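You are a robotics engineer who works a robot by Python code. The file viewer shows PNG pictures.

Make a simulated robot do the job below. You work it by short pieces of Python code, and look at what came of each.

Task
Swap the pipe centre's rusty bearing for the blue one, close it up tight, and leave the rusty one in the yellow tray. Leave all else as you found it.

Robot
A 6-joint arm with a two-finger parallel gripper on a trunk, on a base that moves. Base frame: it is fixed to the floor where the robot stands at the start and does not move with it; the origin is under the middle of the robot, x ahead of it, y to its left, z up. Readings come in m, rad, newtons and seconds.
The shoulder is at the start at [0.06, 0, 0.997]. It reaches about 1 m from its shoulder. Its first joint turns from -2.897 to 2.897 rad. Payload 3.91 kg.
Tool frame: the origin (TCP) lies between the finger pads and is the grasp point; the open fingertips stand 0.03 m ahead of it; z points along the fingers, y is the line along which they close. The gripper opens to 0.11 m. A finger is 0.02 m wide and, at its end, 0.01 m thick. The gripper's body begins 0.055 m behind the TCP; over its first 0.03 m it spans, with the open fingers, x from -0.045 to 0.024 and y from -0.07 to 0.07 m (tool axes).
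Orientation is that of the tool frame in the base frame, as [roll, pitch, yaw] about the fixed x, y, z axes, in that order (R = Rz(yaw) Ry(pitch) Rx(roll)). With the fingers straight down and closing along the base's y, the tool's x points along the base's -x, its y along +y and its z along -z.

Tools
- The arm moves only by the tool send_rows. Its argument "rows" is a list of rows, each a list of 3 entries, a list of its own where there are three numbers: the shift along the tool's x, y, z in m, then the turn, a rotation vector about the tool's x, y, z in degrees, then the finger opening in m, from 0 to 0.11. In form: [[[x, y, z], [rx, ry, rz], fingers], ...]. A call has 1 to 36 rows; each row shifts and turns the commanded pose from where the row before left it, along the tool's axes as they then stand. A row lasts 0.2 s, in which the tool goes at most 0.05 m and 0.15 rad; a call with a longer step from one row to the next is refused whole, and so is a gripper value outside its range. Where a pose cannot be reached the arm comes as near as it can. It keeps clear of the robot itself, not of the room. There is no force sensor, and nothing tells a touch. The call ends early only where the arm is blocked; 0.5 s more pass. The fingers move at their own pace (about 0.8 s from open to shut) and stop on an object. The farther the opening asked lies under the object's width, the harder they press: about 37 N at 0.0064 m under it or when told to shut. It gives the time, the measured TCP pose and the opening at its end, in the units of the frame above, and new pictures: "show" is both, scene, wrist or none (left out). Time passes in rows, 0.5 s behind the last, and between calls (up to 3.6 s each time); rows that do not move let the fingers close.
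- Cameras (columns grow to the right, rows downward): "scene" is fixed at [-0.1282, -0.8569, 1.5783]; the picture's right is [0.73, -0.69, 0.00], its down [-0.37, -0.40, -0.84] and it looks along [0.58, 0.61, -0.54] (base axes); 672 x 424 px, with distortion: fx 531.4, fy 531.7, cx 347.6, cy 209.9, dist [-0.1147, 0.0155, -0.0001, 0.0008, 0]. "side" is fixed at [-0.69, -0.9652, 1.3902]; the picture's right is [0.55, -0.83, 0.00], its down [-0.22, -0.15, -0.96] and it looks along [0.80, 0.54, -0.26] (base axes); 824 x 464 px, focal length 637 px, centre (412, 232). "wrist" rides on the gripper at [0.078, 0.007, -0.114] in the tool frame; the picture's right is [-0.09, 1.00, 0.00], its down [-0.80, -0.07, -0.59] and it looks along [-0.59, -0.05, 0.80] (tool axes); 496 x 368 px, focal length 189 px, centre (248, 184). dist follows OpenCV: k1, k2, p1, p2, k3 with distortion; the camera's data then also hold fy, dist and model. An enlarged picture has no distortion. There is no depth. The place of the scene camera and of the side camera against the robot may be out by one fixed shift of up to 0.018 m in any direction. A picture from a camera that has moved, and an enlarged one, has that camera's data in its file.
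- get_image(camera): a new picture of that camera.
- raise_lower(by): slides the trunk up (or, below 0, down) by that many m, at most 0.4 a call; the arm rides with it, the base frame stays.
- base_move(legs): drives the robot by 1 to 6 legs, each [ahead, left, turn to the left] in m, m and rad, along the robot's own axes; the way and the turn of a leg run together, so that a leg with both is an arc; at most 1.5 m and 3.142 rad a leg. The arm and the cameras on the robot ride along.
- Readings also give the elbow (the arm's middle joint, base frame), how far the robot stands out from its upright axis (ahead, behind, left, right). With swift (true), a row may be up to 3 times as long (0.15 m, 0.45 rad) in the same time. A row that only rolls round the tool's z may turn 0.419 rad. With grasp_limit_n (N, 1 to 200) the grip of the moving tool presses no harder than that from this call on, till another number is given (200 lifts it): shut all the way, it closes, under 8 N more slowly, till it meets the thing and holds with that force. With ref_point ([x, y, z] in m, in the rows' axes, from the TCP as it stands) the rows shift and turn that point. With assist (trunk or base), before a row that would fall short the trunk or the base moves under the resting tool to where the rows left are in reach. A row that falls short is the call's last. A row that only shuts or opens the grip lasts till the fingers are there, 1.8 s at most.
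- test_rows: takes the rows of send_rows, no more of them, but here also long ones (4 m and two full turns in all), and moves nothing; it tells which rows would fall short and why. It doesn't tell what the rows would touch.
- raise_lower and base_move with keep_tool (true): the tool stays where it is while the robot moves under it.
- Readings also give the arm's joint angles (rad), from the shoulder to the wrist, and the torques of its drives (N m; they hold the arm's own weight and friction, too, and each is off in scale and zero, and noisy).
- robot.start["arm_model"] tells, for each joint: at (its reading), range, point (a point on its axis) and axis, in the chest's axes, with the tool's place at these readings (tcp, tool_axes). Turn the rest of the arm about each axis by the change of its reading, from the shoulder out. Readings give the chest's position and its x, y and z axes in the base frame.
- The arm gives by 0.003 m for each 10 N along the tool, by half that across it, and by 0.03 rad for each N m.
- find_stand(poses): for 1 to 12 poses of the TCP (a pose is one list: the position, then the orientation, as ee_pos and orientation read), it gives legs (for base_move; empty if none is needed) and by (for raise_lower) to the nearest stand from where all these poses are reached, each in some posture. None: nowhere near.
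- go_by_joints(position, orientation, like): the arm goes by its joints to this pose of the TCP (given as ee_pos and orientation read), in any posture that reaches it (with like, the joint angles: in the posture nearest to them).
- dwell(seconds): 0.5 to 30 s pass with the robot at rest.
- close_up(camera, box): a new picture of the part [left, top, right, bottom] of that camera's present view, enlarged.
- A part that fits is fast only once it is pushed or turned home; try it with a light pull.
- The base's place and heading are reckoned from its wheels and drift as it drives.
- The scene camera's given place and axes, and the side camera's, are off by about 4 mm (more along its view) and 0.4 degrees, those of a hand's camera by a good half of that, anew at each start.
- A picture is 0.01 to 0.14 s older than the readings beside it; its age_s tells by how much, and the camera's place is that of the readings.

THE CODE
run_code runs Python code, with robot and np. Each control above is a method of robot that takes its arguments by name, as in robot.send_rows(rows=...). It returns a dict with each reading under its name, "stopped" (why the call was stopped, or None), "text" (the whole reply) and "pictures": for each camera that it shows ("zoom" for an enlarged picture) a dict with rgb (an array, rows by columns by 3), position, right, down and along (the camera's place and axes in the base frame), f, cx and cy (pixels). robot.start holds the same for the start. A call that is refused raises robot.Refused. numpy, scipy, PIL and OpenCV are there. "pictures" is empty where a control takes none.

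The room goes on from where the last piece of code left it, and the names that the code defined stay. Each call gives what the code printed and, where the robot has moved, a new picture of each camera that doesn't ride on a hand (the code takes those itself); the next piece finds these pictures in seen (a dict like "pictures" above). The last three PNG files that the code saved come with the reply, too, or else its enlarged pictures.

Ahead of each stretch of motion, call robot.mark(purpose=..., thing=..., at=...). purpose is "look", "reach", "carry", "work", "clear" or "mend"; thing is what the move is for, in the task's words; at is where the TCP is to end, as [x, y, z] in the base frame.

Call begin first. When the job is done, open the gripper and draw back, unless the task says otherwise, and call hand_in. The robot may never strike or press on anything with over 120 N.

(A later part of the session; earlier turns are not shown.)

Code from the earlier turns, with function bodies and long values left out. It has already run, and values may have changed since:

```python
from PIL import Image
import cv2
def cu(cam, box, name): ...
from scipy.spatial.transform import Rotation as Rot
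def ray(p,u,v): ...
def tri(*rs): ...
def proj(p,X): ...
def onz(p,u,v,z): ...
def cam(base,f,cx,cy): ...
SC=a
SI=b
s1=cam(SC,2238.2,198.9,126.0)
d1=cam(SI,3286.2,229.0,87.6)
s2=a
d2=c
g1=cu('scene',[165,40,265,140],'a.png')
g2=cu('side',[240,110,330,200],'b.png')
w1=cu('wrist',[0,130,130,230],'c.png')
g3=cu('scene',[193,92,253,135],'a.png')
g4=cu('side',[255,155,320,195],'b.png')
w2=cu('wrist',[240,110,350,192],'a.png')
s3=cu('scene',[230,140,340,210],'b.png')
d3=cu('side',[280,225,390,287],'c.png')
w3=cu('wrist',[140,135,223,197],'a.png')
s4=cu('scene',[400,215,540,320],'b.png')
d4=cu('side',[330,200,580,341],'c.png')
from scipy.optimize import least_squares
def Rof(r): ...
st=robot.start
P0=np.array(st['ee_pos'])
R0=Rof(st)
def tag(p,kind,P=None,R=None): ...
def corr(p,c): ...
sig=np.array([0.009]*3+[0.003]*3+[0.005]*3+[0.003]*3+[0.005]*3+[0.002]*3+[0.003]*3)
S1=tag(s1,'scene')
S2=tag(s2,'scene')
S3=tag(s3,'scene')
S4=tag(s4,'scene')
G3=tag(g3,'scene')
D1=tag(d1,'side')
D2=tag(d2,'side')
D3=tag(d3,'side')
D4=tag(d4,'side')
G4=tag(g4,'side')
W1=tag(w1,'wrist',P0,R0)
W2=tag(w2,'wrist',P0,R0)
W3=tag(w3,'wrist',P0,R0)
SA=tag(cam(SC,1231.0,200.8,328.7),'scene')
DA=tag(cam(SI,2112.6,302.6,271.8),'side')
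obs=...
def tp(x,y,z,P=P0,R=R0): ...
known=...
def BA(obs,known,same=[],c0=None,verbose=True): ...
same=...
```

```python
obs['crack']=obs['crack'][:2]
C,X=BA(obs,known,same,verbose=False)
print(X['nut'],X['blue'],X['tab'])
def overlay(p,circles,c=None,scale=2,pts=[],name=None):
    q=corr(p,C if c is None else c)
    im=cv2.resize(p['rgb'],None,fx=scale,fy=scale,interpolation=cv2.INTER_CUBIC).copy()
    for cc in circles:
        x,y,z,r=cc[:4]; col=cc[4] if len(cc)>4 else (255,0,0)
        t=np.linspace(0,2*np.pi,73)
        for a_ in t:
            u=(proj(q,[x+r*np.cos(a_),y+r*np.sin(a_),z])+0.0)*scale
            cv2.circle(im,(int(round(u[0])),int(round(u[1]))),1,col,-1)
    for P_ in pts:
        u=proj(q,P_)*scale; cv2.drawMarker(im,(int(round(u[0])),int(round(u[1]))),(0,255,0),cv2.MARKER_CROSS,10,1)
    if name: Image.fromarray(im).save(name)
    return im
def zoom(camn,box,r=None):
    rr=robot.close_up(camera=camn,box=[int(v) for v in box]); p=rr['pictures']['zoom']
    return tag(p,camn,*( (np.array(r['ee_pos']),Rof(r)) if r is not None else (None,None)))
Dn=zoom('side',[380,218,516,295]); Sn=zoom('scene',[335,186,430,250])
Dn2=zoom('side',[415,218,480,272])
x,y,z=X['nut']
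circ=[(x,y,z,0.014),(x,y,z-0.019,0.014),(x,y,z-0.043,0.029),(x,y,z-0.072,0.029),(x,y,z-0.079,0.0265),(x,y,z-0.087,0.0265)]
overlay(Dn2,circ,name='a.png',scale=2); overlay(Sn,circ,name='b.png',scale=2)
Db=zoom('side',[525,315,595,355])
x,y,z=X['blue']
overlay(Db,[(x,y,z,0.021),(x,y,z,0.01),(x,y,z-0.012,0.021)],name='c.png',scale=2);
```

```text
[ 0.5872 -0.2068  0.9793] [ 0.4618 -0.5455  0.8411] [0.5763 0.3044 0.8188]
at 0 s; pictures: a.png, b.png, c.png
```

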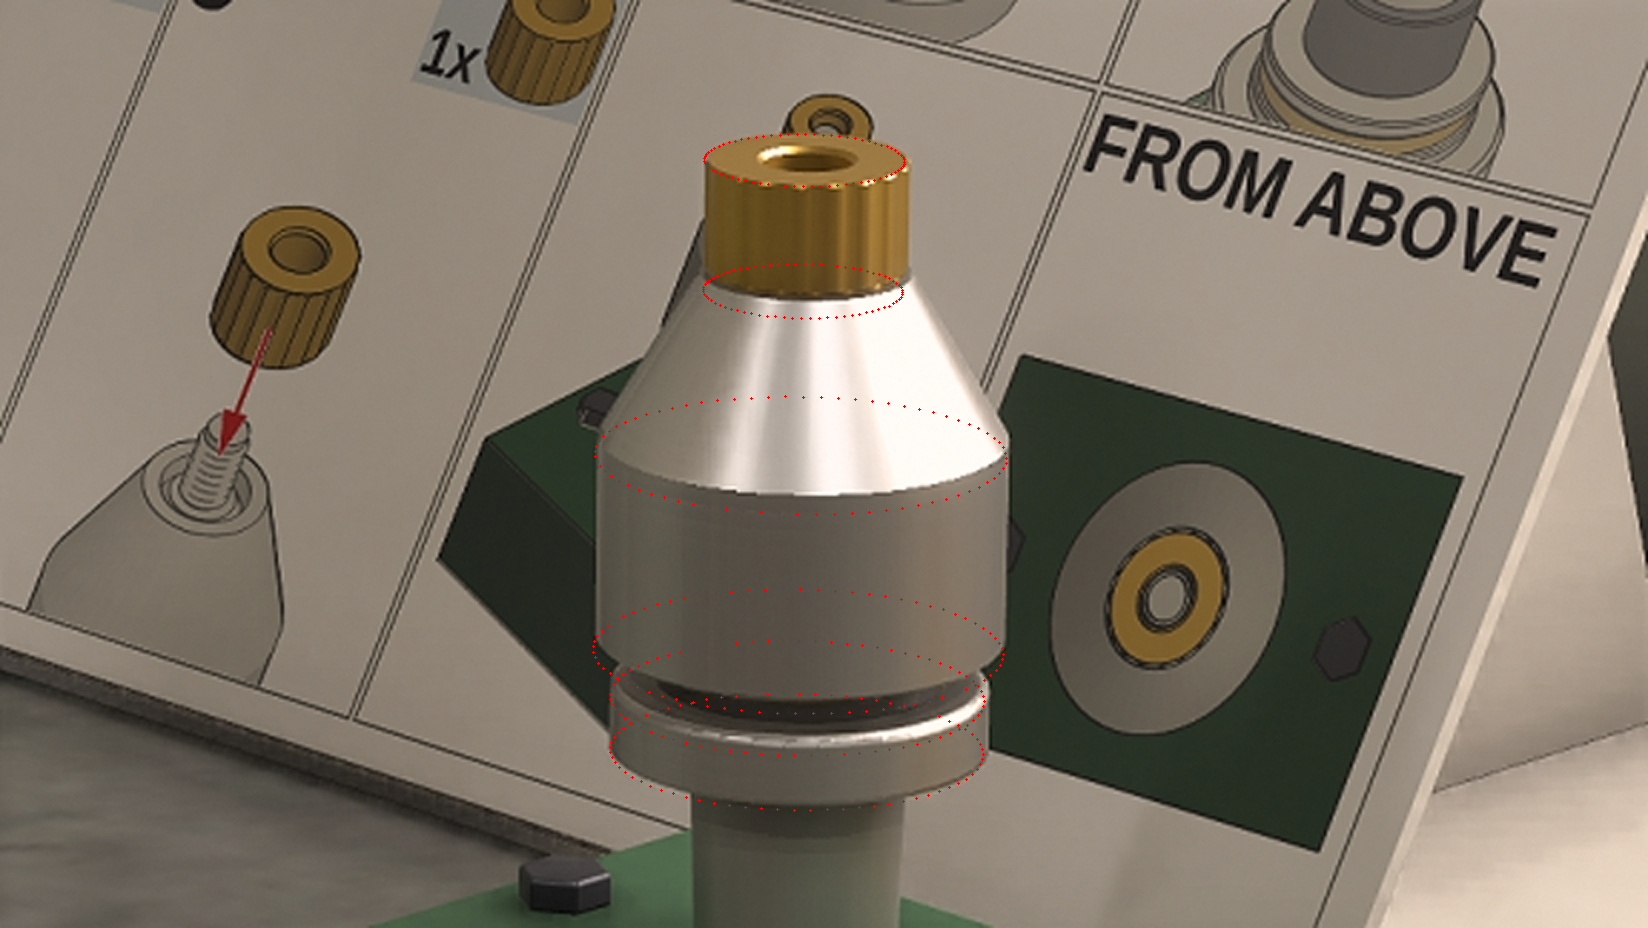

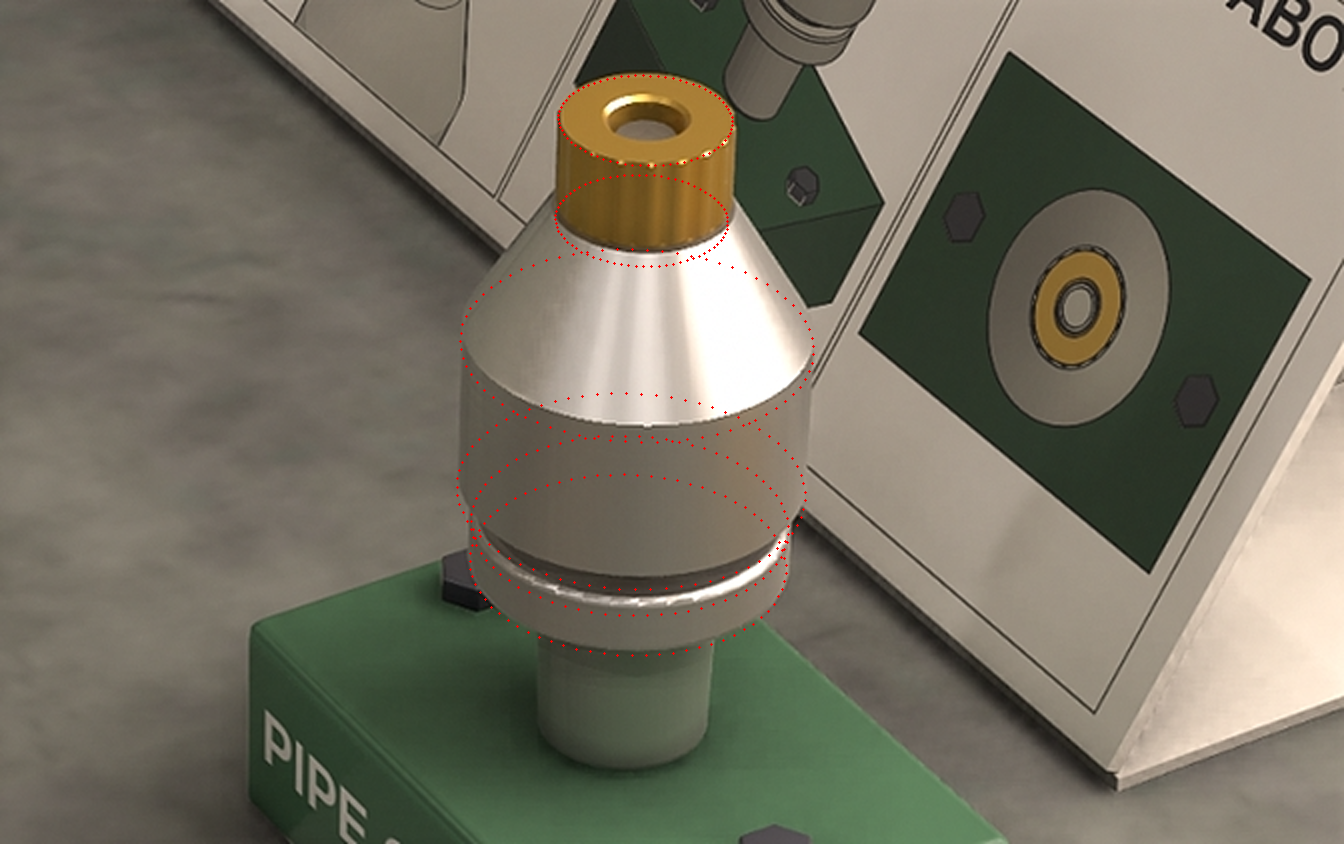

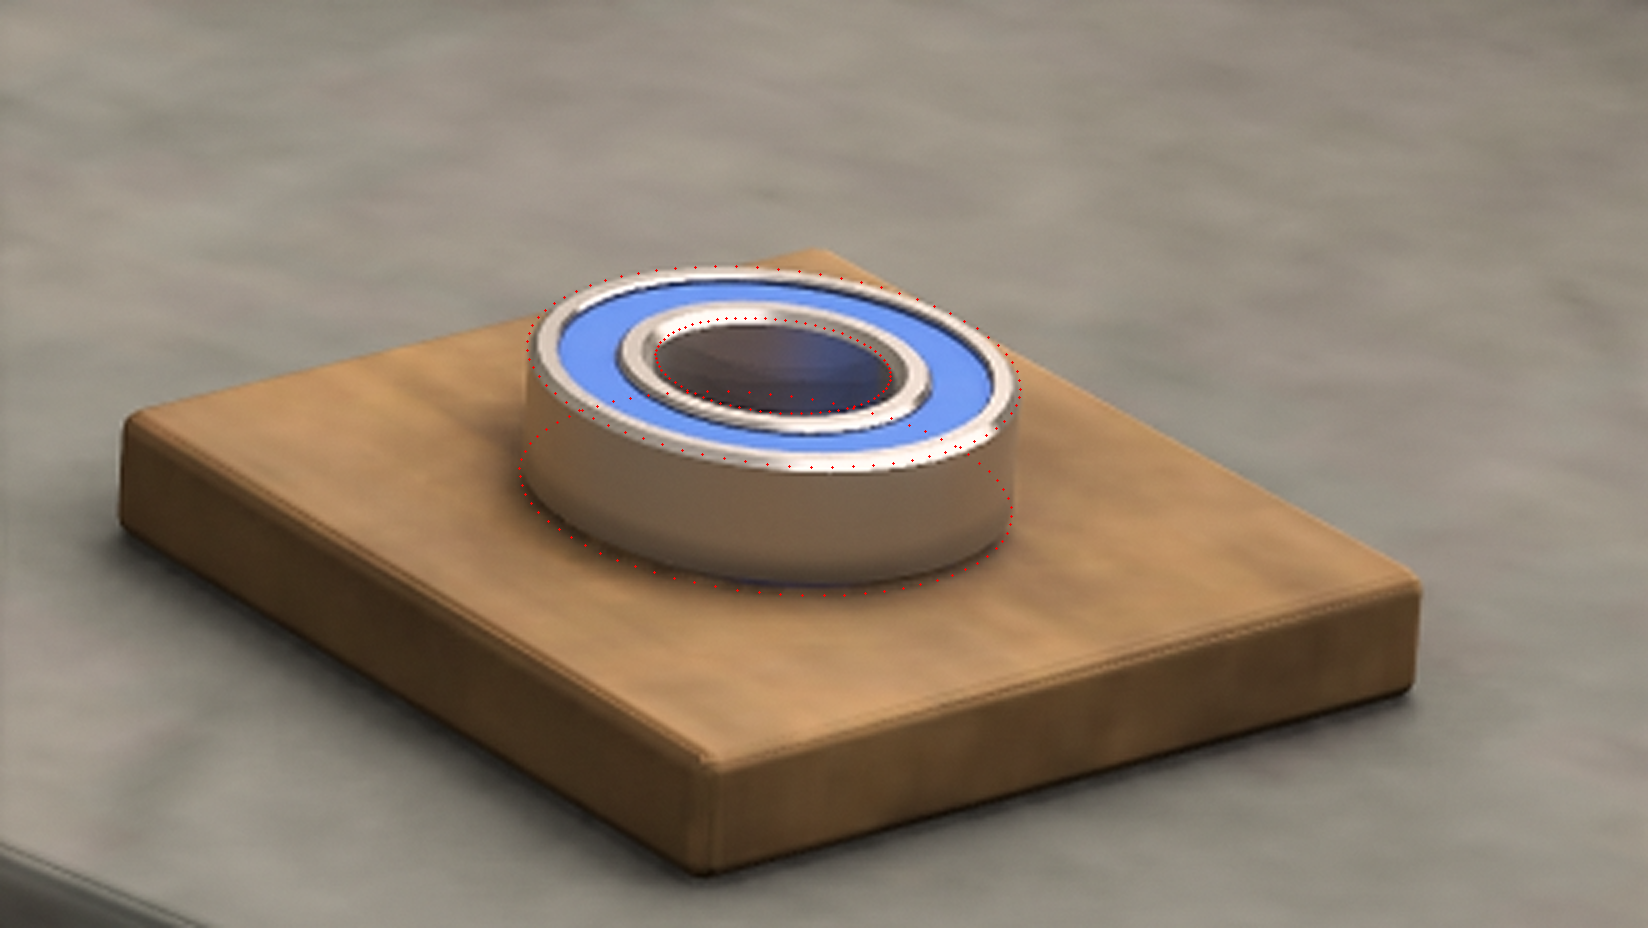

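```python
RD=np.diag([-1.,1,-1])
def Rpsi(psi): return Rot.from_euler('z',psi).as_matrix()@RD
cmd={'P':P0.copy(),'psi':0.0,'g':0.11,'R':R0.copy()}
last=st
def rows_from(way,frm=None):
    # way: list of (P,psi,g) absolute; fingers straight down
    frm=frm or cmd
    P=frm['P'].copy(); R=frm['R'].copy(); rows=[]
    for w in way:
        Pn,psi,g=w[:3]
        Rn=Rpsi(psi) if len(w)<4 else w[3]
        d=R.T@(np.array(Pn)-P); rv=Rot.from_matrix(R.T@Rn).as_rotvec(degrees=True)
        d=np.where(np.abs(d)<1e-7,0,d); rv=np.where(np.abs(rv)<1e-6,0,rv)
        rows.append([[float(v) for v in d],[float(v) for v in rv],float(g)])
        P=np.array(Pn,float);R=Rn
    return rows
def show(r):
    R=Rof(r); P=np.array(r['ee_pos'])
    e=Rot.from_matrix(R@cmd['R'].T).as_rotvec()
    print('t',r['time'],'stop',r['stopped'],'P',P,'err mm',np.round((P-cmd['P'])*1000,1),'rot err',np.round(e,4),'grip',r['grip_width'])
    print('   q',r['joint angles'],'tau',r['joint torques'],'chest',r['chest position'])
def send(way,**kw):
    global last
    rows=rows_from(way)
    r=robot.send_rows(rows=rows,**kw)
    w=way[-1]
    cmd.update(P=np.array(w[0],float),psi=w[1],g=w[2],R=Rpsi(w[1]) if len(w)<4 else w[3])
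    last=r; show(r)
    if r['stopped']: print(r['text'])
    return r
def ease(n,a=0.3):
    t=(np.arange(n)+0.5)/n
    v=np.minimum(1,np.minimum(t,1-t)/a); s=np.cumsum(v); return s/s[-1]
def line(P,psi=None,g=None,n=None,frm=None,vmax=0.04,wmax=0.14,a=0.3):
    f=frm or (cmd['P'],cmd['psi'],cmd['g'])
    P=np.array(P,float); psi=f[1] if psi is None else psi; g=f[2] if g is None else g
    if n is None: n=max(2,int(np.ceil(max(np.linalg.norm(P-f[0])/vmax,abs(psi-f[1])/wmax)/(1-a))))
    return [(f[0]+(P-f[0])*s,f[1]+(psi-f[1])*s,f[2]+(g-f[2])*s) for s in ease(n,a)]
NUT=X['nut'].copy()
way=line([NUT[0],NUT[1],1.03],-3.08,0.05,a=0.15); print(len(way))
print(robot.test_rows(rows=rows_from(way))['text'])
w2_=[([NUT[0],NUT[1],1.03],-1.54,0.05),([NUT[0],NUT[1],0.995],-3.08,0.05)]+[([NUT[0],NUT[1],0.995],p_,0.05) for p_ in np.linspace(-3.08,2.6,9)[1:]]
print(robot.test_rows(rows=rows_from(w2_))['text'])
def pose(P,psi): return list(map(float,P))+list(map(float,Rot.from_matrix(Rpsi(psi)).as_euler('xyz')))
print(robot.find_stand(poses=[pose([0.587,-0.207,1.05],0),pose([0.462,-0.546,0.86],0),pose([0.66,-0.41,0.86],0),pose([0.585,-0.05,0.85],0),pose([0.505,-0.345,0.85],0)])['text'])
```

```text
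26
every row is in reach
every row is in reach
legs: [[0.075, -0.075, 0.0]]
by: 0.0
at 0 s; pictures: scene, side
```

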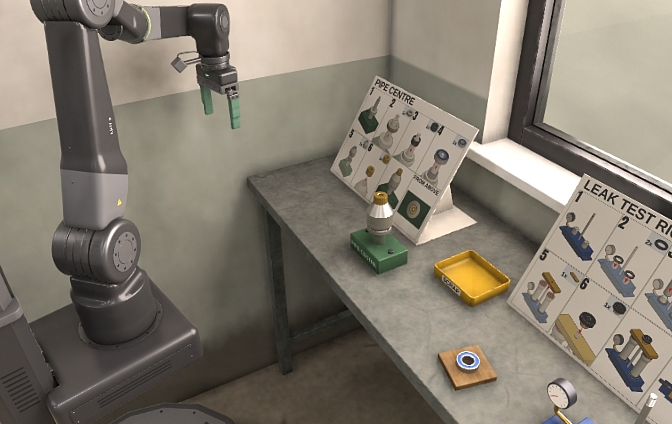

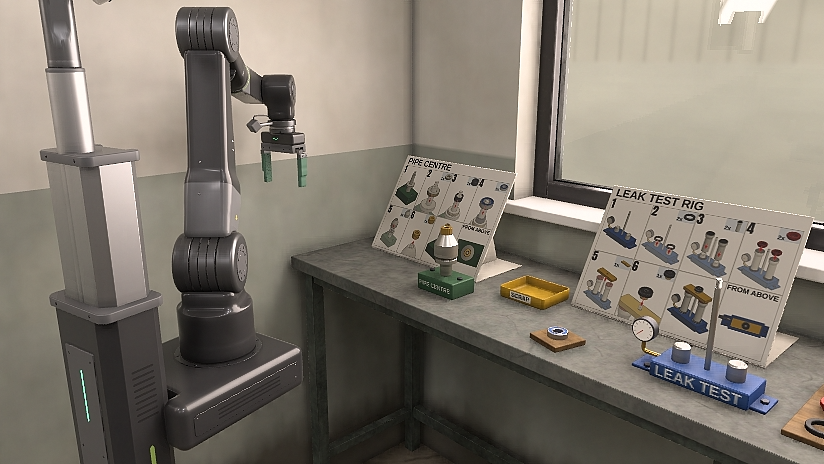

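```python
Cs4=corr(S4,C); Cd2=corr(D2,C)
for a_,b_ in [((191,196),(171,99)),((333,139),(300,53)),((494,262),(507,116)),((343,329),(381,168))]:
    print(tri(ray(Cs4,*a_),ray(Cd2,*b_)))
for P_ in [[0.587,-0.207,1.06],[0.462,-0.546,0.86],[0.462,-0.546,0.92],[0.65,-0.405,0.855],[0.65,-0.405,0.95],[0.66,-0.41,0.855],[0.585,-0.05,0.85],[0.505,-0.345,0.85]]:
    print(P_, robot.test_rows(rows=rows_from([([0.587,-0.207,1.05],0,0.05),(P_,0,0.05)]))['text'], robot.find_stand(poses=[pose(P_,0)])['text'].replace('\n',' '))
```

```text
(array([ 0.6257, -0.3377,  0.8459]), [0.0002, 0.0002])
(array([ 0.7245, -0.3614,  0.8457]), [0.0005, 0.0005])
(array([ 0.6997, -0.481 ,  0.8438]), [0.0005, 0.0005])
(array([ 0.5977, -0.4579,  0.8454]), [0.0007, 0.0007])
[0.587, -0.207, 1.06] every row is in reach legs: [] by: 0.0
[0.462, -0.546, 0.86] every row is in reach legs: [[0.0, -0.075, 0.0]] by: 0.0
[0.462, -0.546, 0.92] every row is in reach legs: [[0.0, -0.075, 0.0]] by: 0.0
[0.65, -0.405, 0.855] every row is in reach legs: [[0.075, -0.075, 0.0]] by: 0.0
[0.65, -0.405, 0.95] every row is in reach legs: [[0.075, -0.075, 0.0]] by: 0.0
[0.66, -0.41, 0.855] every row is in reach legs: [[0.075, -0.075, 0.0]] by: 0.0
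[0.585, -0.05, 0.85] every row is in reach legs: [] by: 0.0
[0.505, -0.345, 0.85] every row is in reach legs: [] by: 0.0
at 0 s; pictures: scene, side
```

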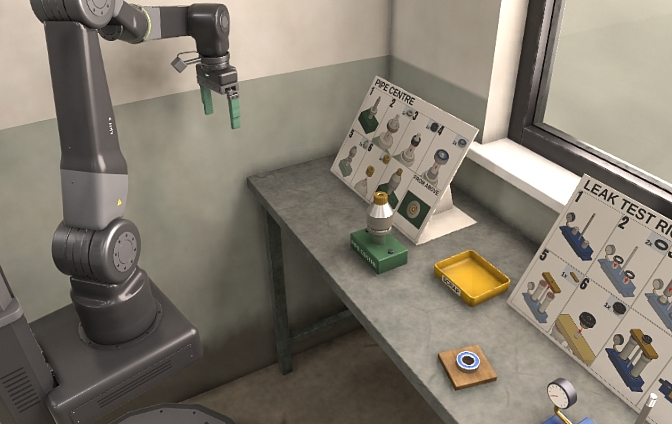

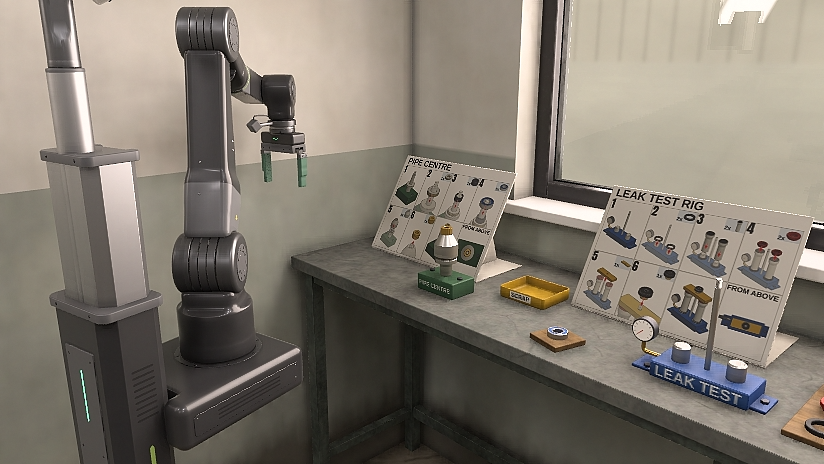

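```python
robot.mark(purpose='reach',thing="pipe centre's brass nut",at=[float(NUT[0]),float(NUT[1]),0.995])
r=send(line([NUT[0],NUT[1],1.03],-3.08,0.046,a=0.15))
def wfull(r):
    rr=robot.get_image(camera='wrist'); return tag(rr['pictures']['wrist'],'wrist',np.array(r['ee_pos']),Rof(r))
def zat(camn,Xw,half,r=None,c=None):
    # enlarged picture around a world point
    if camn=='wrist': base=wfull(r); W,H=496,368
    elif camn=='side': base=tag(cam(SI,637,412,232),'side'); W,H=824,464
    else: base=tag(cam(SC,531.4,347.6,209.9),'scene'); W,H=672,424
    u=proj(corr(base,C if c is None else c),Xw)
    hw=half; hh=half*H/W
    cx_=min(max(u[0],hw),W-hw); cy_=min(max(u[1],hh),H-hh)
    return zoom(camn,[round(cx_-hw),round(cy_-hh),round(cx_+hw),round(cy_+hh)],r)
def nutc(x,y,z): return [(x,y,z,0.0142),(x,y,z-0.016,0.0142),(x,y,z-0.040,0.029)]
Wh=zat('wrist',NUT-[0,0,0.005],50,r); rh=r
overlay(Wh,nutc(*NUT),name='a.png',scale=2)
Dh=zat('side',NUT+[0,0,0.02],68); Sh=zat('scene',NUT+[0,0,0.02],56)
def fpts(r,g=None):
    g=r['grip_width'] if g is None else g
    return [tp(sx*0.0095,sy*g/2,0.03,np.array(r['ee_pos']),Rof(r)) for sx in(1,-1) for sy in (1,-1)]
overlay(Dh,nutc(*NUT),name='b.png',scale=2,pts=fpts(r));overlay(Sh,nutc(*NUT),name='c.png',scale=2,pts=fpts(r));
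```

```text
t 6.3 stop None P [ 0.5881 -0.2077  1.0309] err mm [ 0.9 -0.9  0.9] rot err [0.0005 0.002  0.0064] grip 0.0464
   q [0.258, 0.654, 0.0, 1.147, -0.002, 1.339, 2.817] tau [0.48, -22.69, 0.4, -8.49, -1.02, -0.04, 0.29] chest [0.0015, -0.0006, 0.996]
at 6 s; pictures: scene, side, a.png, b.png, c.png
```

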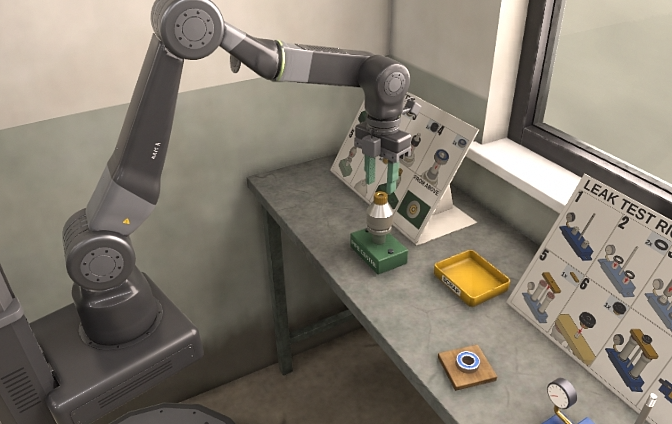

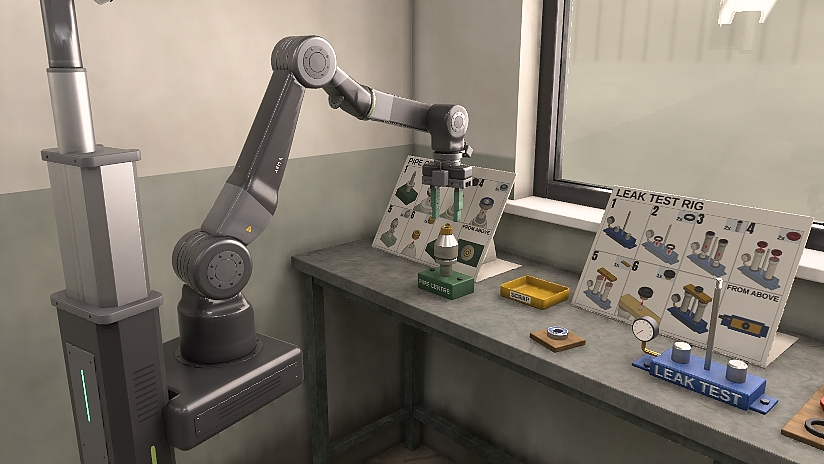

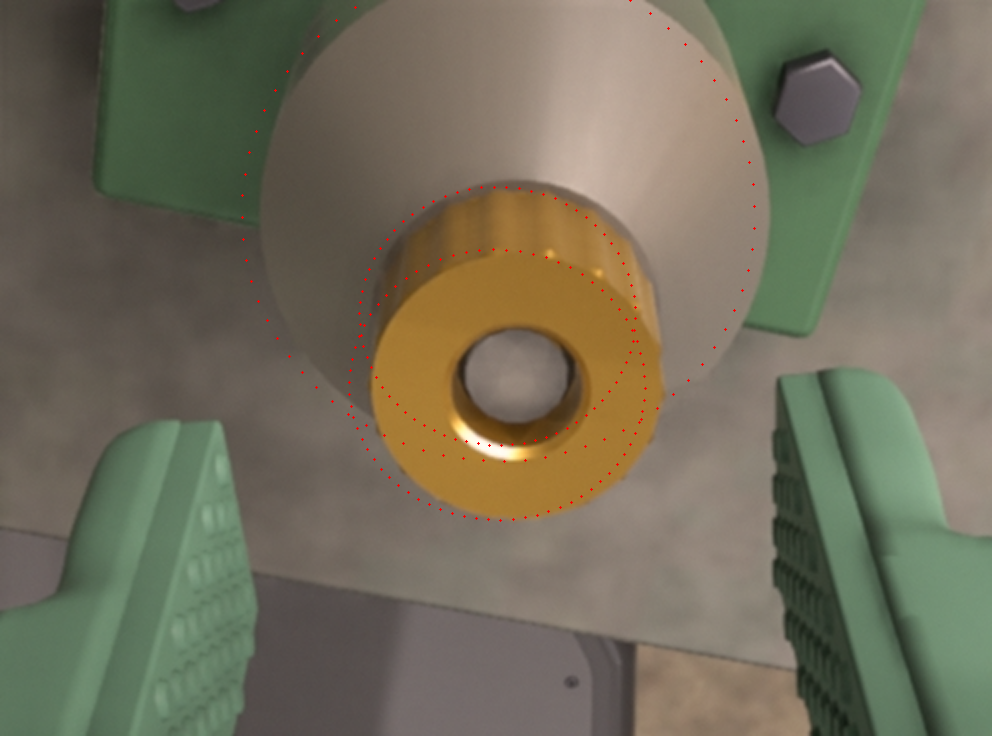

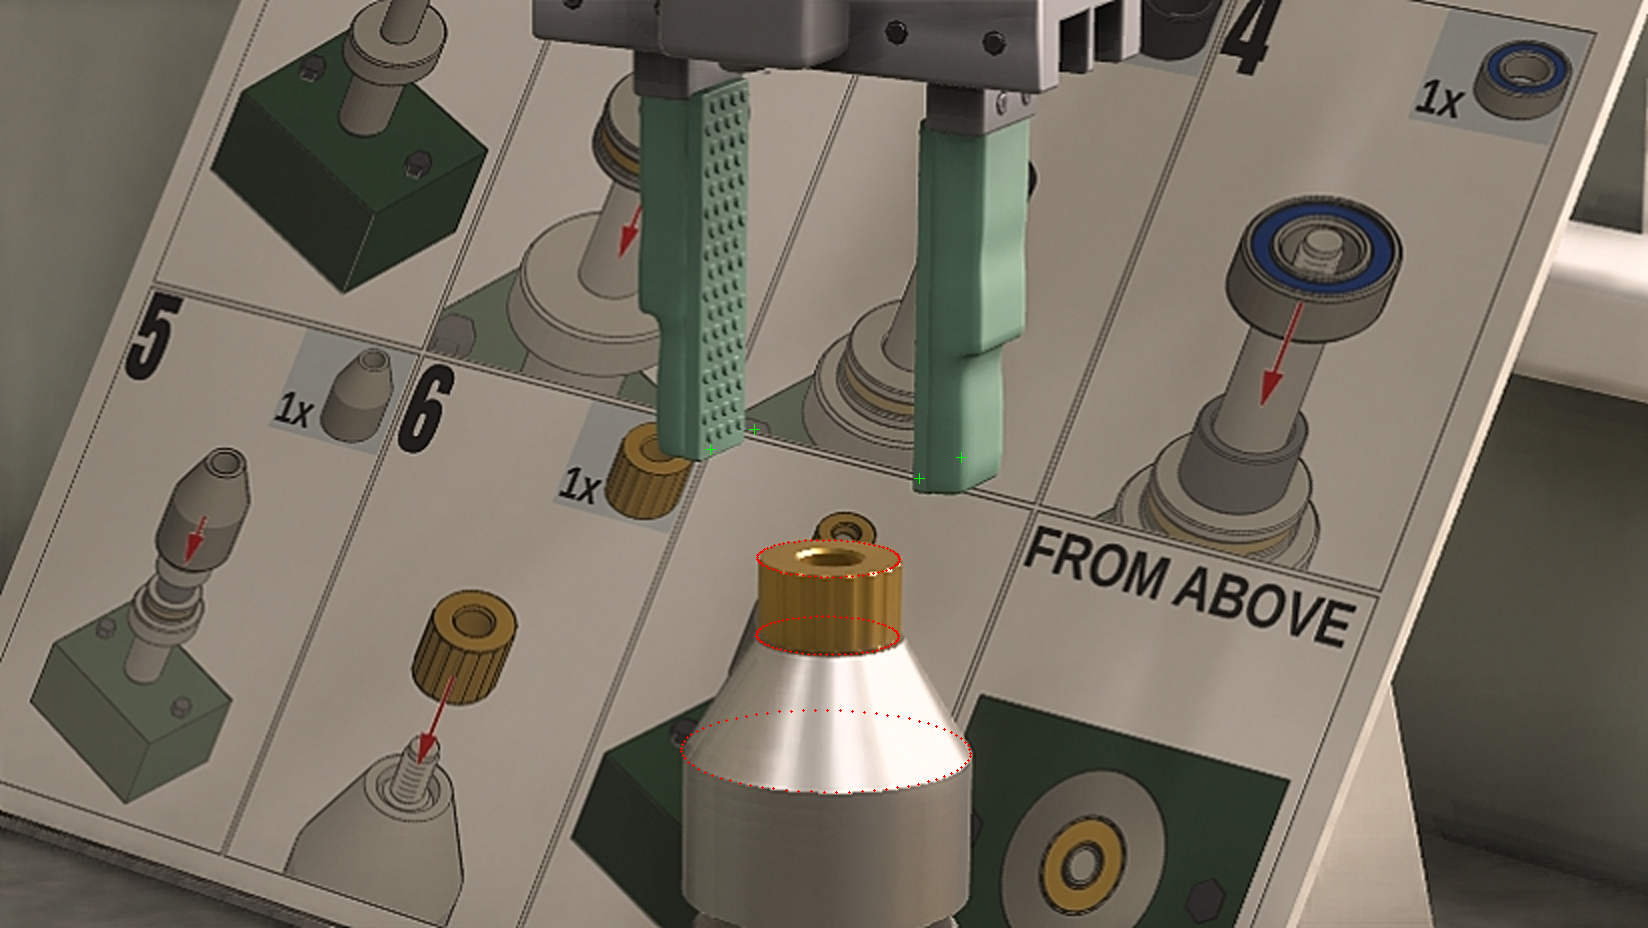

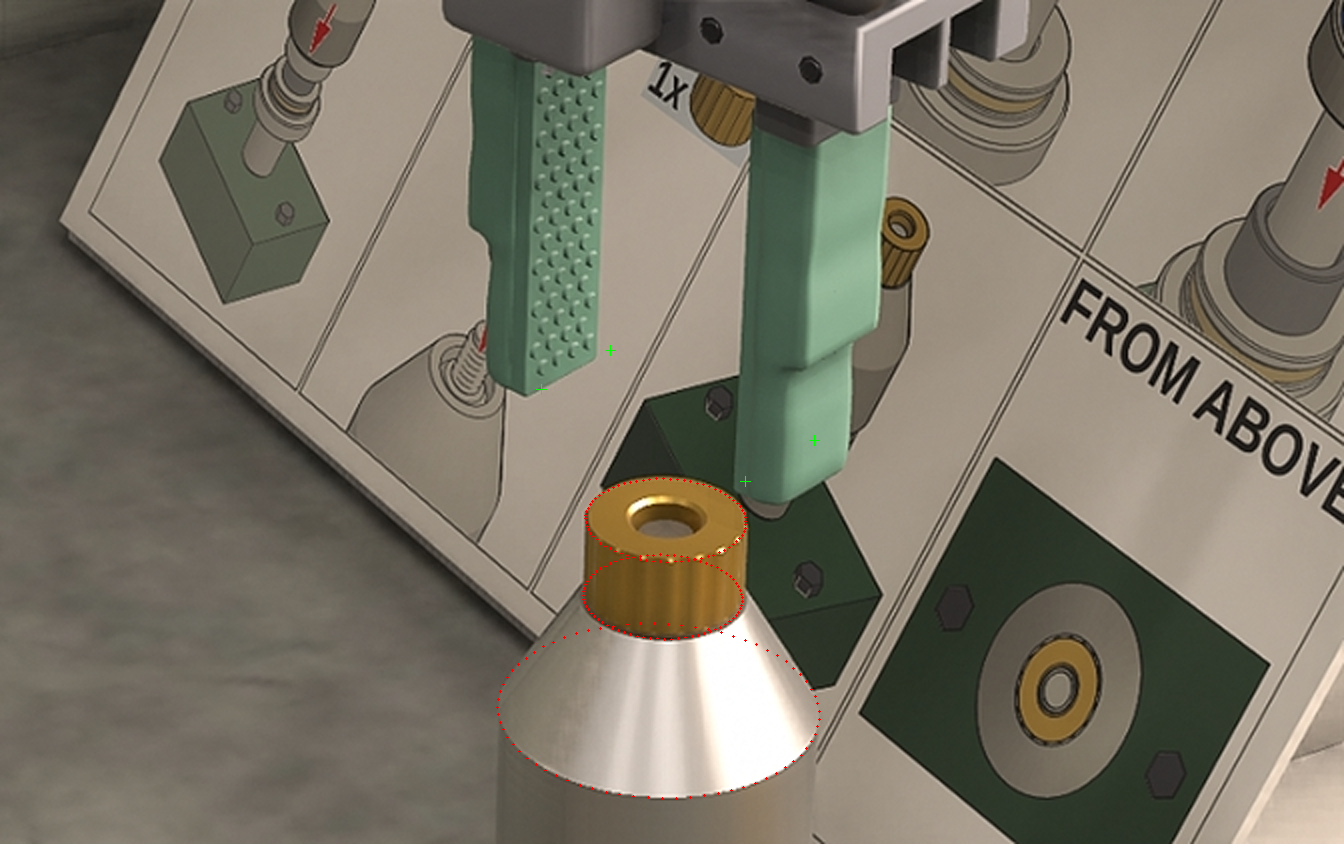

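```python
Ph=np.array(rh['ee_pos']);Rh=Rof(rh); gh=rh['grip_width']/2+0.0006
u=proj(corr(Wh,C),NUT)+[10,0.25]
obs['nut']=[(Sh,*(proj(corr(Sh,C),NUT)+[-0.2,-0.3])),(Dh,*(proj(corr(Dh,C),NUT)+[0.5,0])),(W1,64,324),(Wh,*u)]
obs['bolt2'].append((Wh,819/2,101/2))
obs['b_tl'].append((Wh,810/2,337/2)); obs['b_tf'].append((Wh,93/2,192/2))
def T(x,y,z=0.03): return tp(x,y,z,Ph,Rh)
known=[(W2,336,154,tp(.0095,.0556,.03)),(W2,325,243,tp(-.0095,.0556,.03)),(W3,247,118,tp(.0095,-.0556,.03)),(W3,286,230,tp(-.0095,-.0556,.03)),
(G3,180,226,tp(.0095,.0556,.03)),(G3,244,208,tp(-.0095,.0556,.03)),(G4,174,317,tp(.0095,.0556,.03)),(G4,236,304,tp(-.0095,.0556,.03))]
known+=[(Wh,219/2,421/2,T(.0095,-gh)),(Wh,778/2,377/2,T(.0095,gh)),
(Dh,699/2,460/2,T(-.0095,-gh)),(Dh,742/2,442/2,T(.0095,-gh)),(Dh,913/2,489/2,T(-.0095,gh)),
(Sh,526/2,396/2,T(-.0095,-gh)),(Sh,595/2,359/2,T(.0095,-gh)),(Sh,735/2,491/2,T(-.0095,gh))]
C,X=BA(obs,known,same,c0=C)
print(Wh['position'], Rh.T@(Wh['position']-Ph), R0.T@(W1['position']-P0))
```

```text
cost 1531.7617157394427
[[-0.0019 -0.0029 -0.0077]
 [ 0.0018 -0.0017 -0.0001]
 [-0.0001  0.0014 -0.0026]
 [-0.0021  0.0013 -0.0007]
 [-0.0034 -0.0014 -0.0032]
 [ 0.0009 -0.0017 -0.0012]
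 [ 0.0004 -0.0042 -0.0044]]
nut [ 0.588  -0.2087  0.9813] [[0.2, -0.2], [-1.1, 0.1], [2.9, 1.4], [1.3, 1.0]]
b_tf [ 0.54   -0.2549  0.8578] [[0.6, -3.4], [-2.3, 0.3], [11.4, 4.0], [356.0, 63.3]]
b_bf [ 0.5367 -0.259   0.8222] [[-0.4, 1.2], [0.4, -0.0], [0.8, 0.1]]
b_tl [ 0.5482 -0.1566  0.8657] [[-2.4, 10.4], [4.6, 0.6], [-45.0, -16.0], [-307.0, -17.5]]
b_bl [ 0.5624 -0.1451  0.8211] [[0.3, 0.1], [0.3, -0.4]]
b_tr [ 0.6095 -0.2777  0.8609] [[-0.2, 0.9], [0.1, -1.7]]
b_br [ 0.6139 -0.2748  0.8206] [[0.2, 0.4], [-0.2, -0.5]]
bolt1 [ 0.5757 -0.2558  0.8643] [[-0.4, 2.0], [-0.6, -0.4], [-0.1, 2.1]]
bolt2 [ 0.5829 -0.2148  0.8779] [[73.3, 1.0], [-115.4, -1.4], [-128.5, -0.7]]
blue [ 0.4628 -0.5496  0.8437] [[-0.0, -0.0], [0.0, 0.0]]
w_tf [ 0.4091 -0.5663  0.8312] [[0.4, -0.2], [-0.5, 0.8]]
w_bf [ 0.4104 -0.5664  0.821 ] [[0.4, 0.1], [-0.5, 0.2]]
w_tl [ 0.4473 -0.496   0.8308] [[-0.2, 0.2], [0.2, -0.7]]
w_tr [ 0.4786 -0.6032  0.8309] [[-0.3, -0.1], [0.4, -0.1]]
tab [0.5755 0.3028 0.8193] [[-0.4, -0.5], [-0.5, -0.7], [-1.1, 0.4]]
crack [0.639  0.264  0.8204] [[0.5, 1.0], [-0.4, -1.1]]
brd_bl [0.7706 0.1602 0.8256] [[-0.9, -1.5], [0.8, 1.5]]
brd_br [ 0.6771 -0.247   0.8246] [[-0.6, -1.7], [0.8, 1.0], [-0.6, -0.0]]
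foot [ 0.8582 -0.2933  0.8259] [[-0.1, -0.0], [0.1, 0.0]]
brd_tl [0.9146 0.123  1.0863] [[0.0, 0.1], [-0.0, -0.1]]
brd_tr [ 0.8201 -0.2822  1.0864] [[-0.8, -0.6], [0.7, 0.4]]
lk_bl [ 0.6602 -0.5053  0.8255] [[0.4, -0.2], [-0.4, 0.5]]
lab_tl [ 0.6158 -0.3709  0.844 ] [[0.2, 0.2], [-0.2, -0.1]]
lab_br [ 0.6042 -0.4288  0.8276] [[-0.2, -0.1], [0.2, 0.1]]
[[1.3, 0.7], [0.3, 1.7], [4.1, -2.1], [1.2, -3.2], [0.8, 1.1], [1.8, -0.6], [-0.5, 1.3], [-0.5, 1.1], [0.3, -1.8], [1.3, -2.4], [-1.2, -1.0], [-0.7, -1.9], [-1.5, -0.3], [0.9, -0.6], [0.9, -1.5], [0.4, -0.8]]
[ 0.6658 -0.2091  1.1442] [ 0.0772  0.0066 -0.1135] [ 0.0777  0.0066 -0.1142]
at 6 s; pictures: none, as the robot has not moved
```

```python
def Mof(p): return np.array([p['right'],p['down'],p['along']]).T
tc_p=R0.T@(W1['position']-P0); tc_R=R0.T@Mof(W1)
def toolof(p):
    R=Rot.from_matrix(Mof(p)@tc_R.T).as_matrix(); return p['position']-R@tc_p,R
Ph,Rh=toolof(Wh); print(Ph, rh['ee_pos'], Rot.from_matrix(Rh@cmd['R'].T).as_rotvec())
obs['bolt2']=obs['bolt2'][:2]; obs['b_tl']=obs['b_tl'][:3]; obs['b_tf']=obs['b_tf'][:3]
obs['bolt1'].append((Wh,819/2,101/2)); obs['b_tf'].append((Wh,811/2,338/2)); obs['b_tl'].append((Wh,92/2,193/2))
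known=known[:8]+[(Wh,219/2,421/2,T(.0095,-gh)),(Wh,778/2,377/2,T(.0095,gh)),
(Dh,699/2,460/2,T(-.0095,-gh)),(Dh,742/2,442/2,T(.0095,-gh)),(Dh,913/2,489/2,T(-.0095,gh)),
(Sh,526/2,396/2,T(-.0095,-gh)),(Sh,595/2,359/2,T(.0095,-gh)),(Sh,735/2,491/2,T(-.0095,gh))]
C,X=BA(obs,known,same)
rr=robot.get_image(camera='wrist'); print(rr.keys())
```

```text
[ 0.5875 -0.2076  1.0302] [0.5881, -0.2077, 1.0309] [-0.0012  0.0031  0.002 ]
cost 15.690164204848184
[[-0.0002 -0.0025 -0.0106]
 [ 0.0013 -0.0018 -0.0014]
 [ 0.0023  0.0004 -0.0017]
 [-0.0013  0.0015  0.0004]
 [-0.0031 -0.0025 -0.0013]
 [ 0.0005 -0.002  -0.0009]
 [-0.0011 -0.0013 -0.003 ]]
nut [ 0.5877 -0.2085  0.9805] [[0.6, 0.7], [0.2, 0.4], [-0.3, 0.9], [-0.6, 0.3]]
b_tf [ 0.5368 -0.2565  0.8585] [[-0.2, -0.3], [-0.4, 0.6], [-1.2, 0.0], [-0.3, -0.9]]
b_bf [ 0.5373 -0.2574  0.8212] [[-0.5, 1.0], [0.5, -0.1], [0.7, -0.0]]
b_tl [ 0.5635 -0.1421  0.8584] [[0.4, -1.3], [-1.2, -0.2], [0.1, -1.2], [0.9, -0.6]]
b_bl [ 0.5629 -0.1436  0.8204] [[0.4, -0.0], [0.4, -0.6]]
b_tr [ 0.6121 -0.2749  0.8583] [[0.2, 0.3], [-0.2, -0.4]]
b_br [ 0.6141 -0.2734  0.8197] [[-0.0, 0.5], [-0.1, -0.7]]
bolt1 [ 0.5767 -0.2542  0.8632] [[-0.1, 1.7], [-0.2, -0.4], [0.9, 2.5], [0.2, 0.7]]
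bolt2 [ 0.5992 -0.1623  0.8631] [[-0.3, 0.4], [-0.2, 0.6]]
blue [ 0.4631 -0.548   0.8424] [[-0.1, -0.1], [0.1, 0.0]]
w_tf [ 0.4095 -0.5646  0.8299] [[0.3, -0.3], [-0.4, 0.8]]
w_bf [ 0.4105 -0.5649  0.82  ] [[0.2, 0.1], [-0.3, -0.1]]
w_tl [ 0.4477 -0.4945  0.8295] [[-0.3, 0.1], [0.4, -0.6]]
w_tr [ 0.4788 -0.6015  0.8296] [[-0.3, -0.0], [0.4, -0.2]]
tab [0.5761 0.3041 0.8192] [[-0.5, -0.1], [0.0, -0.6], [-0.4, 0.1]]
crack [0.6404 0.2664 0.8197] [[0.5, 0.9], [-0.5, -1.0]]
brd_bl [0.7723 0.1628 0.8246] [[-0.8, -1.5], [0.8, 1.6]]
brd_br [ 0.6776 -0.2454  0.8236] [[-0.6, -1.7], [1.0, 0.9], [-0.5, -0.2]]
foot [ 0.8593 -0.291   0.8242] [[-0.1, -0.0], [0.1, 0.0]]
brd_tl [0.9167 0.1253 1.0851] [[0.2, 0.1], [-0.1, -0.0]]
brd_tr [ 0.82   -0.2812  1.085 ] [[-0.8, -0.6], [0.7, 0.3]]
lk_bl [ 0.6601 -0.5036  0.8243] [[0.3, -0.0], [-0.3, 0.2]]
lab_tl [ 0.6162 -0.3692  0.8427] [[0.2, 0.1], [-0.2, -0.1]]
lab_br [ 0.6046 -0.4271  0.8262] [[-0.3, -0.2], [0.3, 0.1]]
[[1.1, 0.2], [0.0, 1.3], [1.8, -1.9], [-0.8, -2.8], [-0.3, 1.1], [0.9, -0.6], [-0.2, 1.4], [-0.0, 1.1], [-0.2, -0.9], [-0.0, -0.3], [-0.3, -0.9], [0.4, -1.8], [-0.7, -0.4], [0.7, 0.1], [1.0, -0.7], [0.1, -0.2]]
dict_keys(['stopped', 'text', 'taken', 'pictures'])
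at 6 s; pictures: none, as the robot has not moved
```

```python
NUT=X['nut'].copy(); AX=NUT[:2].copy()
ZN=0.997
r=send(line([AX[0],AX[1],ZN],-3.08,0.040,n=5)+[([AX[0],AX[1],ZN],-3.08,0.0)])
Wg=zat('wrist',NUT,50,r); overlay(Wg,nutc(*NUT),name='a.png',scale=2)
print(toolof(Wg)[0])
if r['stopped'] is None and 0.022<r['grip_width']<0.031:
    robot.mark(purpose='work',thing="pipe centre's brass nut",at=[float(AX[0]),float(AX[1]),ZN+0.0015])
    r=send(line([AX[0],AX[1],ZN+0.0001],-2.68,n=3))
    Wg2=zat('wrist',NUT,50,r); overlay(Wg2,nutc(*NUT),name='b.png',scale=2)
    Dg=zat('side',NUT-[0,0,0.06],100); overlay(Dg,nutc(*NUT),name='c.png',scale=2,pts=[X[k] for k in ['b_tf','b_tl','b_tr','b_bf']])
```

```text
t 8.4 stop None P [ 0.5881 -0.209   0.9992] err mm [ 0.4 -0.5  2.2] rot err [-0.0017  0.0009  0.0044] grip 0.0277
   q [0.262, 0.686, 0.0, 1.192, -0.002, 1.262, 2.815] tau [1.8, -22.3, 0.09, -6.9, -1.39, 0.04, 0.24] chest [0.0015, -0.0003, 0.9961]
[ 0.5877 -0.2092  0.9981]
t 9.4 stop None P [ 0.5881 -0.2091  0.9993] err mm [ 0.4 -0.6  2.2] rot err [-0.0019 -0.002  -0.0056] grip 0.0277
   q [0.262, 0.686, 0.0, 1.19, 0.0, 1.262, 2.423] tau [1.78, -21.39, 0.46, -7.97, -1.54, -0.45, 0.12] chest [0.0013, -0.0001, 0.996]
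at 9 s; pictures: scene, side, a.png, b.png, c.png
```

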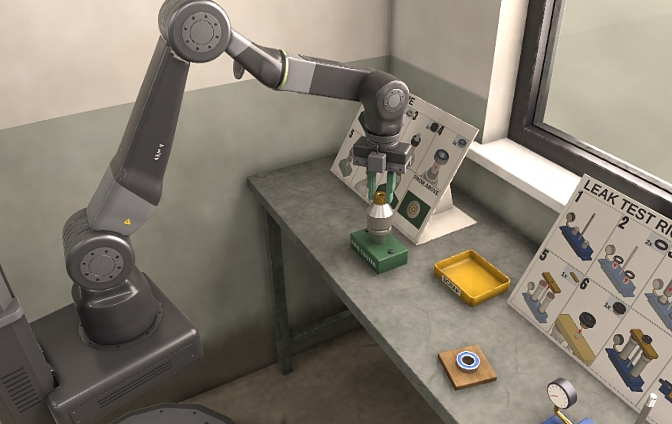

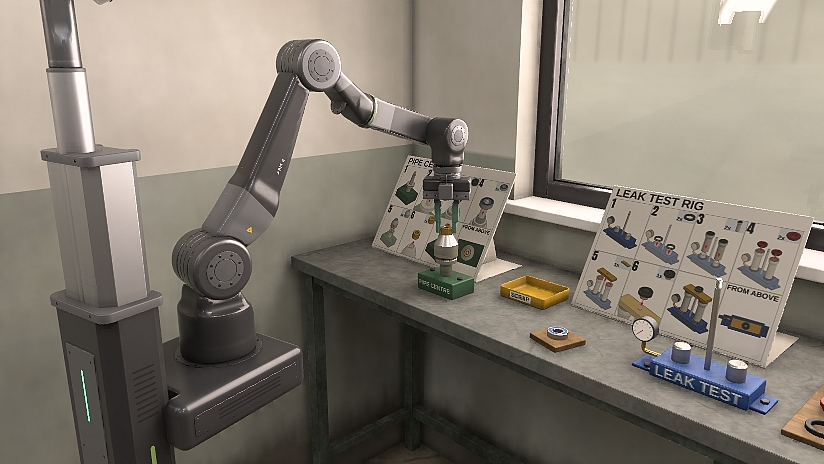

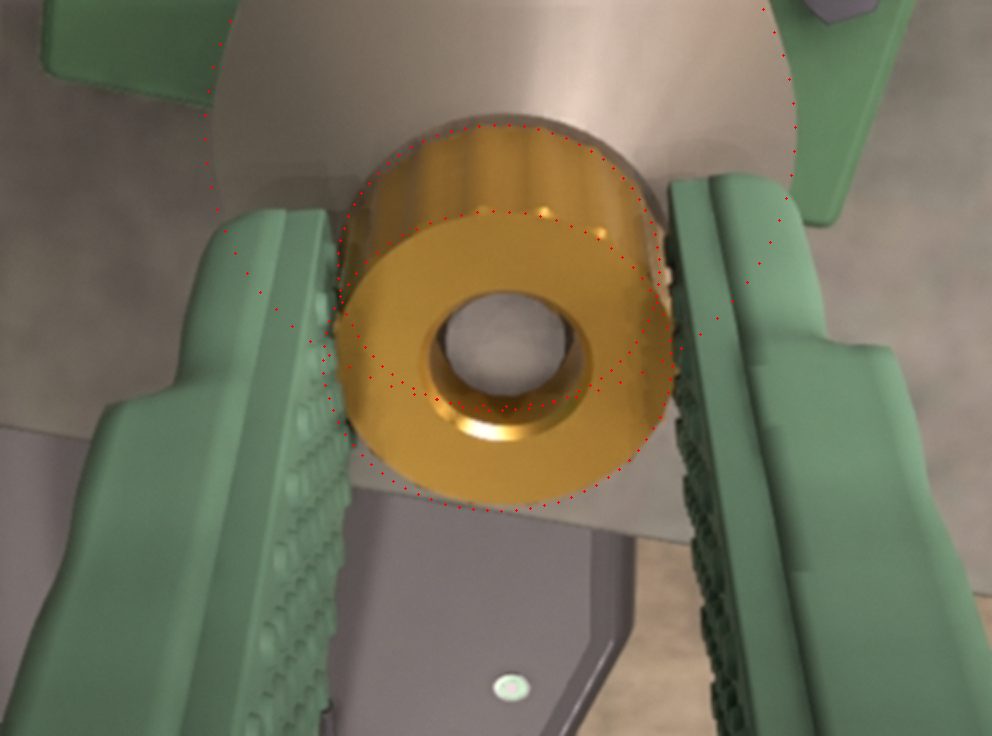

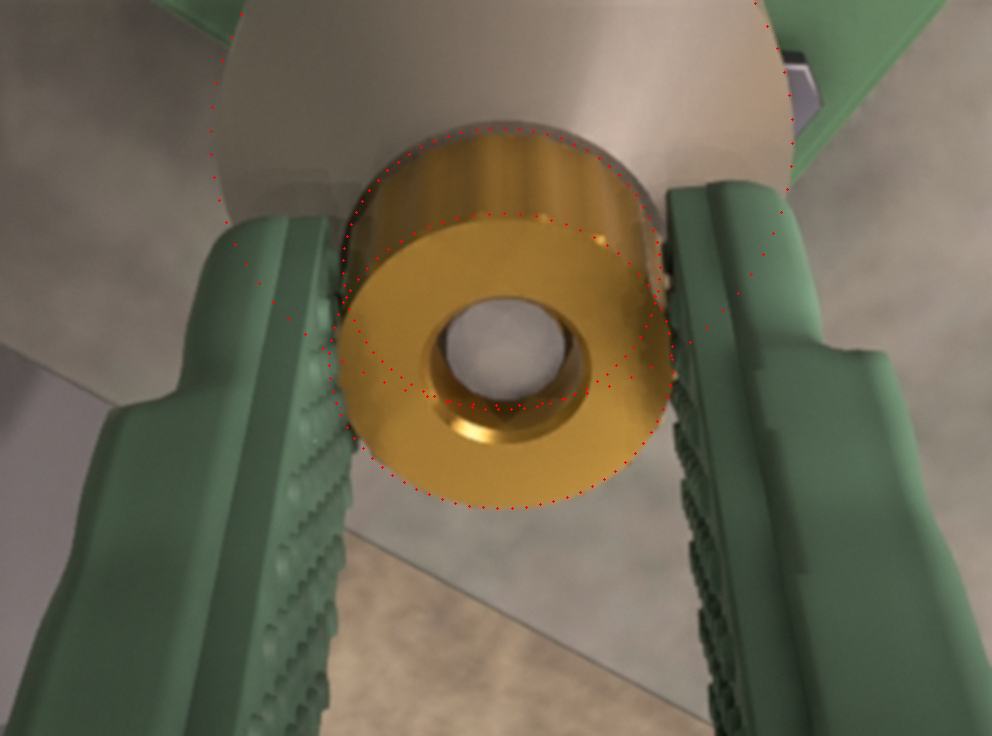

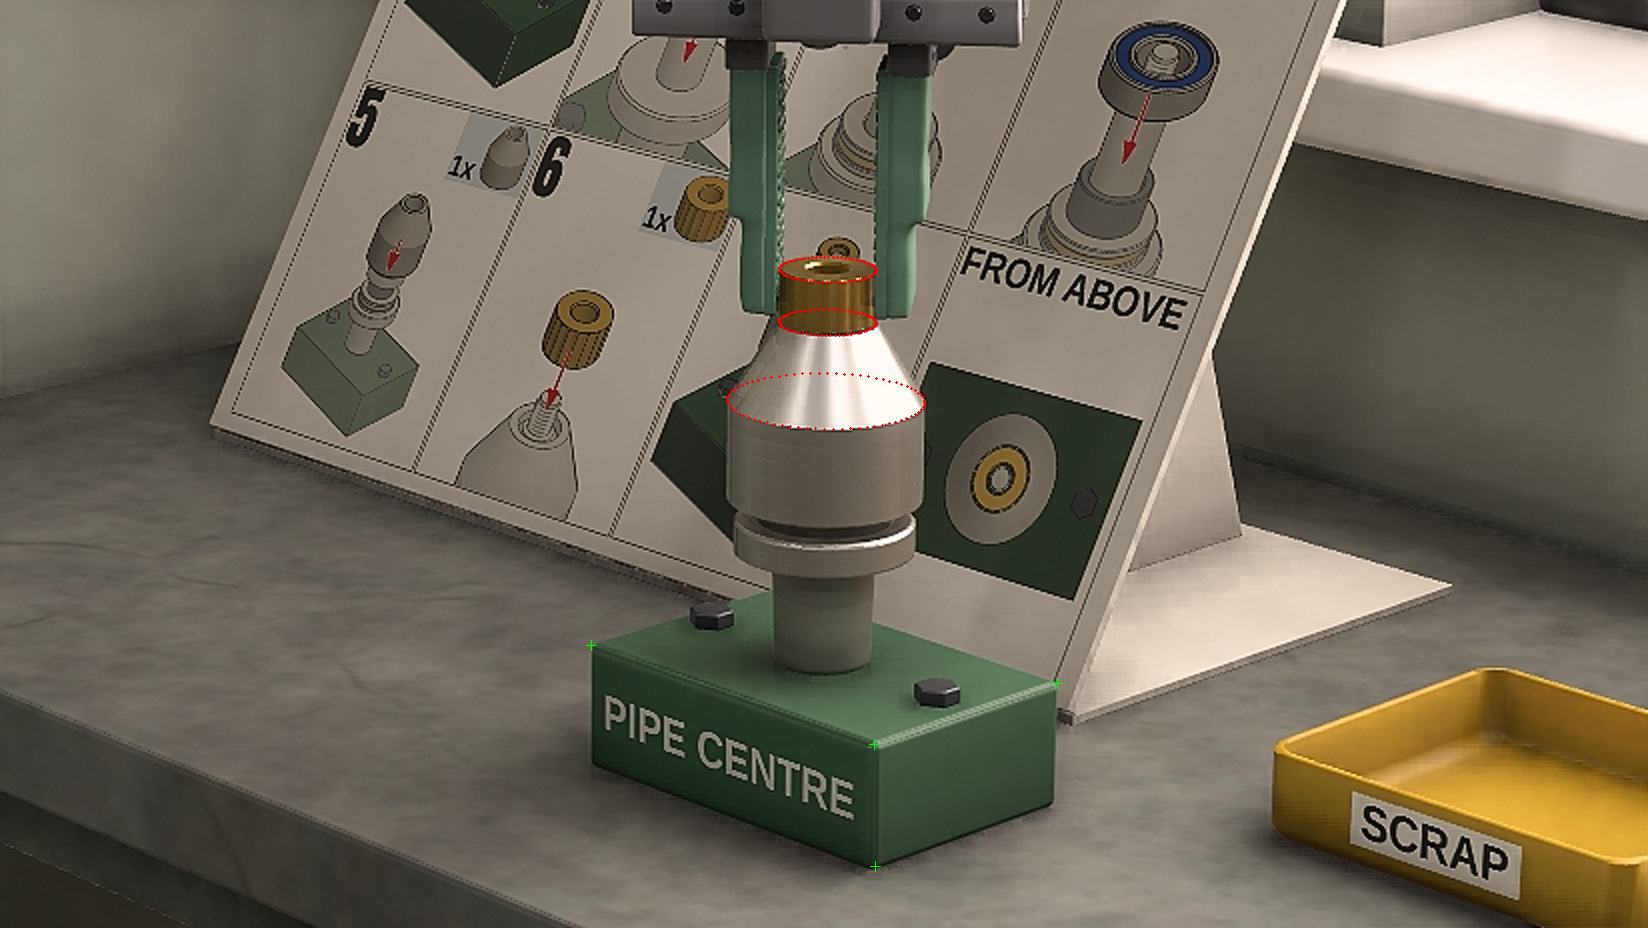

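```python
LOG=[]
def logw(r,W):
    P,R=toolof(W); LOG.append((cmd['P'].copy(),cmd['R'].copy(),np.array(r['ee_pos']),Rof(r),P,R,W)); print('cam-derived',P,np.round((P-cmd['P'])*1000,1),np.round(Rot.from_matrix(R@cmd['R'].T).as_rotvec(),4))
logw(r,Wg2)
DBOX=[412,214,482,254]
Dref=zoom('side',DBOX)
try:
    r=send(line([AX[0],AX[1],ZN+0.0016],2.62,wmax=0.38,a=0.15))
except robot.Refused as e:
    print('refused',e)
    r=send(line(cmd['P'],2.62,wmax=0.38,a=0.15))
Wg3=zat('wrist',NUT,50,r); logw(r,Wg3); overlay(Wg3,nutc(*NUT),name='a.png',scale=2)
D_1=zoom('side',DBOX); overlay(Dref,nutc(*NUT),name='b.png',scale=2); overlay(D_1,nutc(*NUT),name='c.png',scale=2);
```

```text
cam-derived [ 0.5879 -0.2088  0.999 ] [ 0.2 -0.3  1.9] [-0.0034  0.0004 -0.005 ]
t 13.2 stop None P [ 0.5875 -0.2089  1.0008] err mm [-0.2 -0.4  2.2] rot err [-0.0023  0.0013  0.0036] grip 0.0277
   q [0.262, 0.684, 0.0, 1.189, -0.003, 1.267, -2.883] tau [1.33, -22.55, 0.45, -6.67, -1.31, 0.19, 0.14] chest [0.0016, -0.0003, 0.996]
cam-derived [ 0.5877 -0.209   1.0005] [-0.  -0.5  1.9] [-0.0004  0.0026  0.0009]
at 13 s; pictures: scene, side, a.png, b.png, c.png
```

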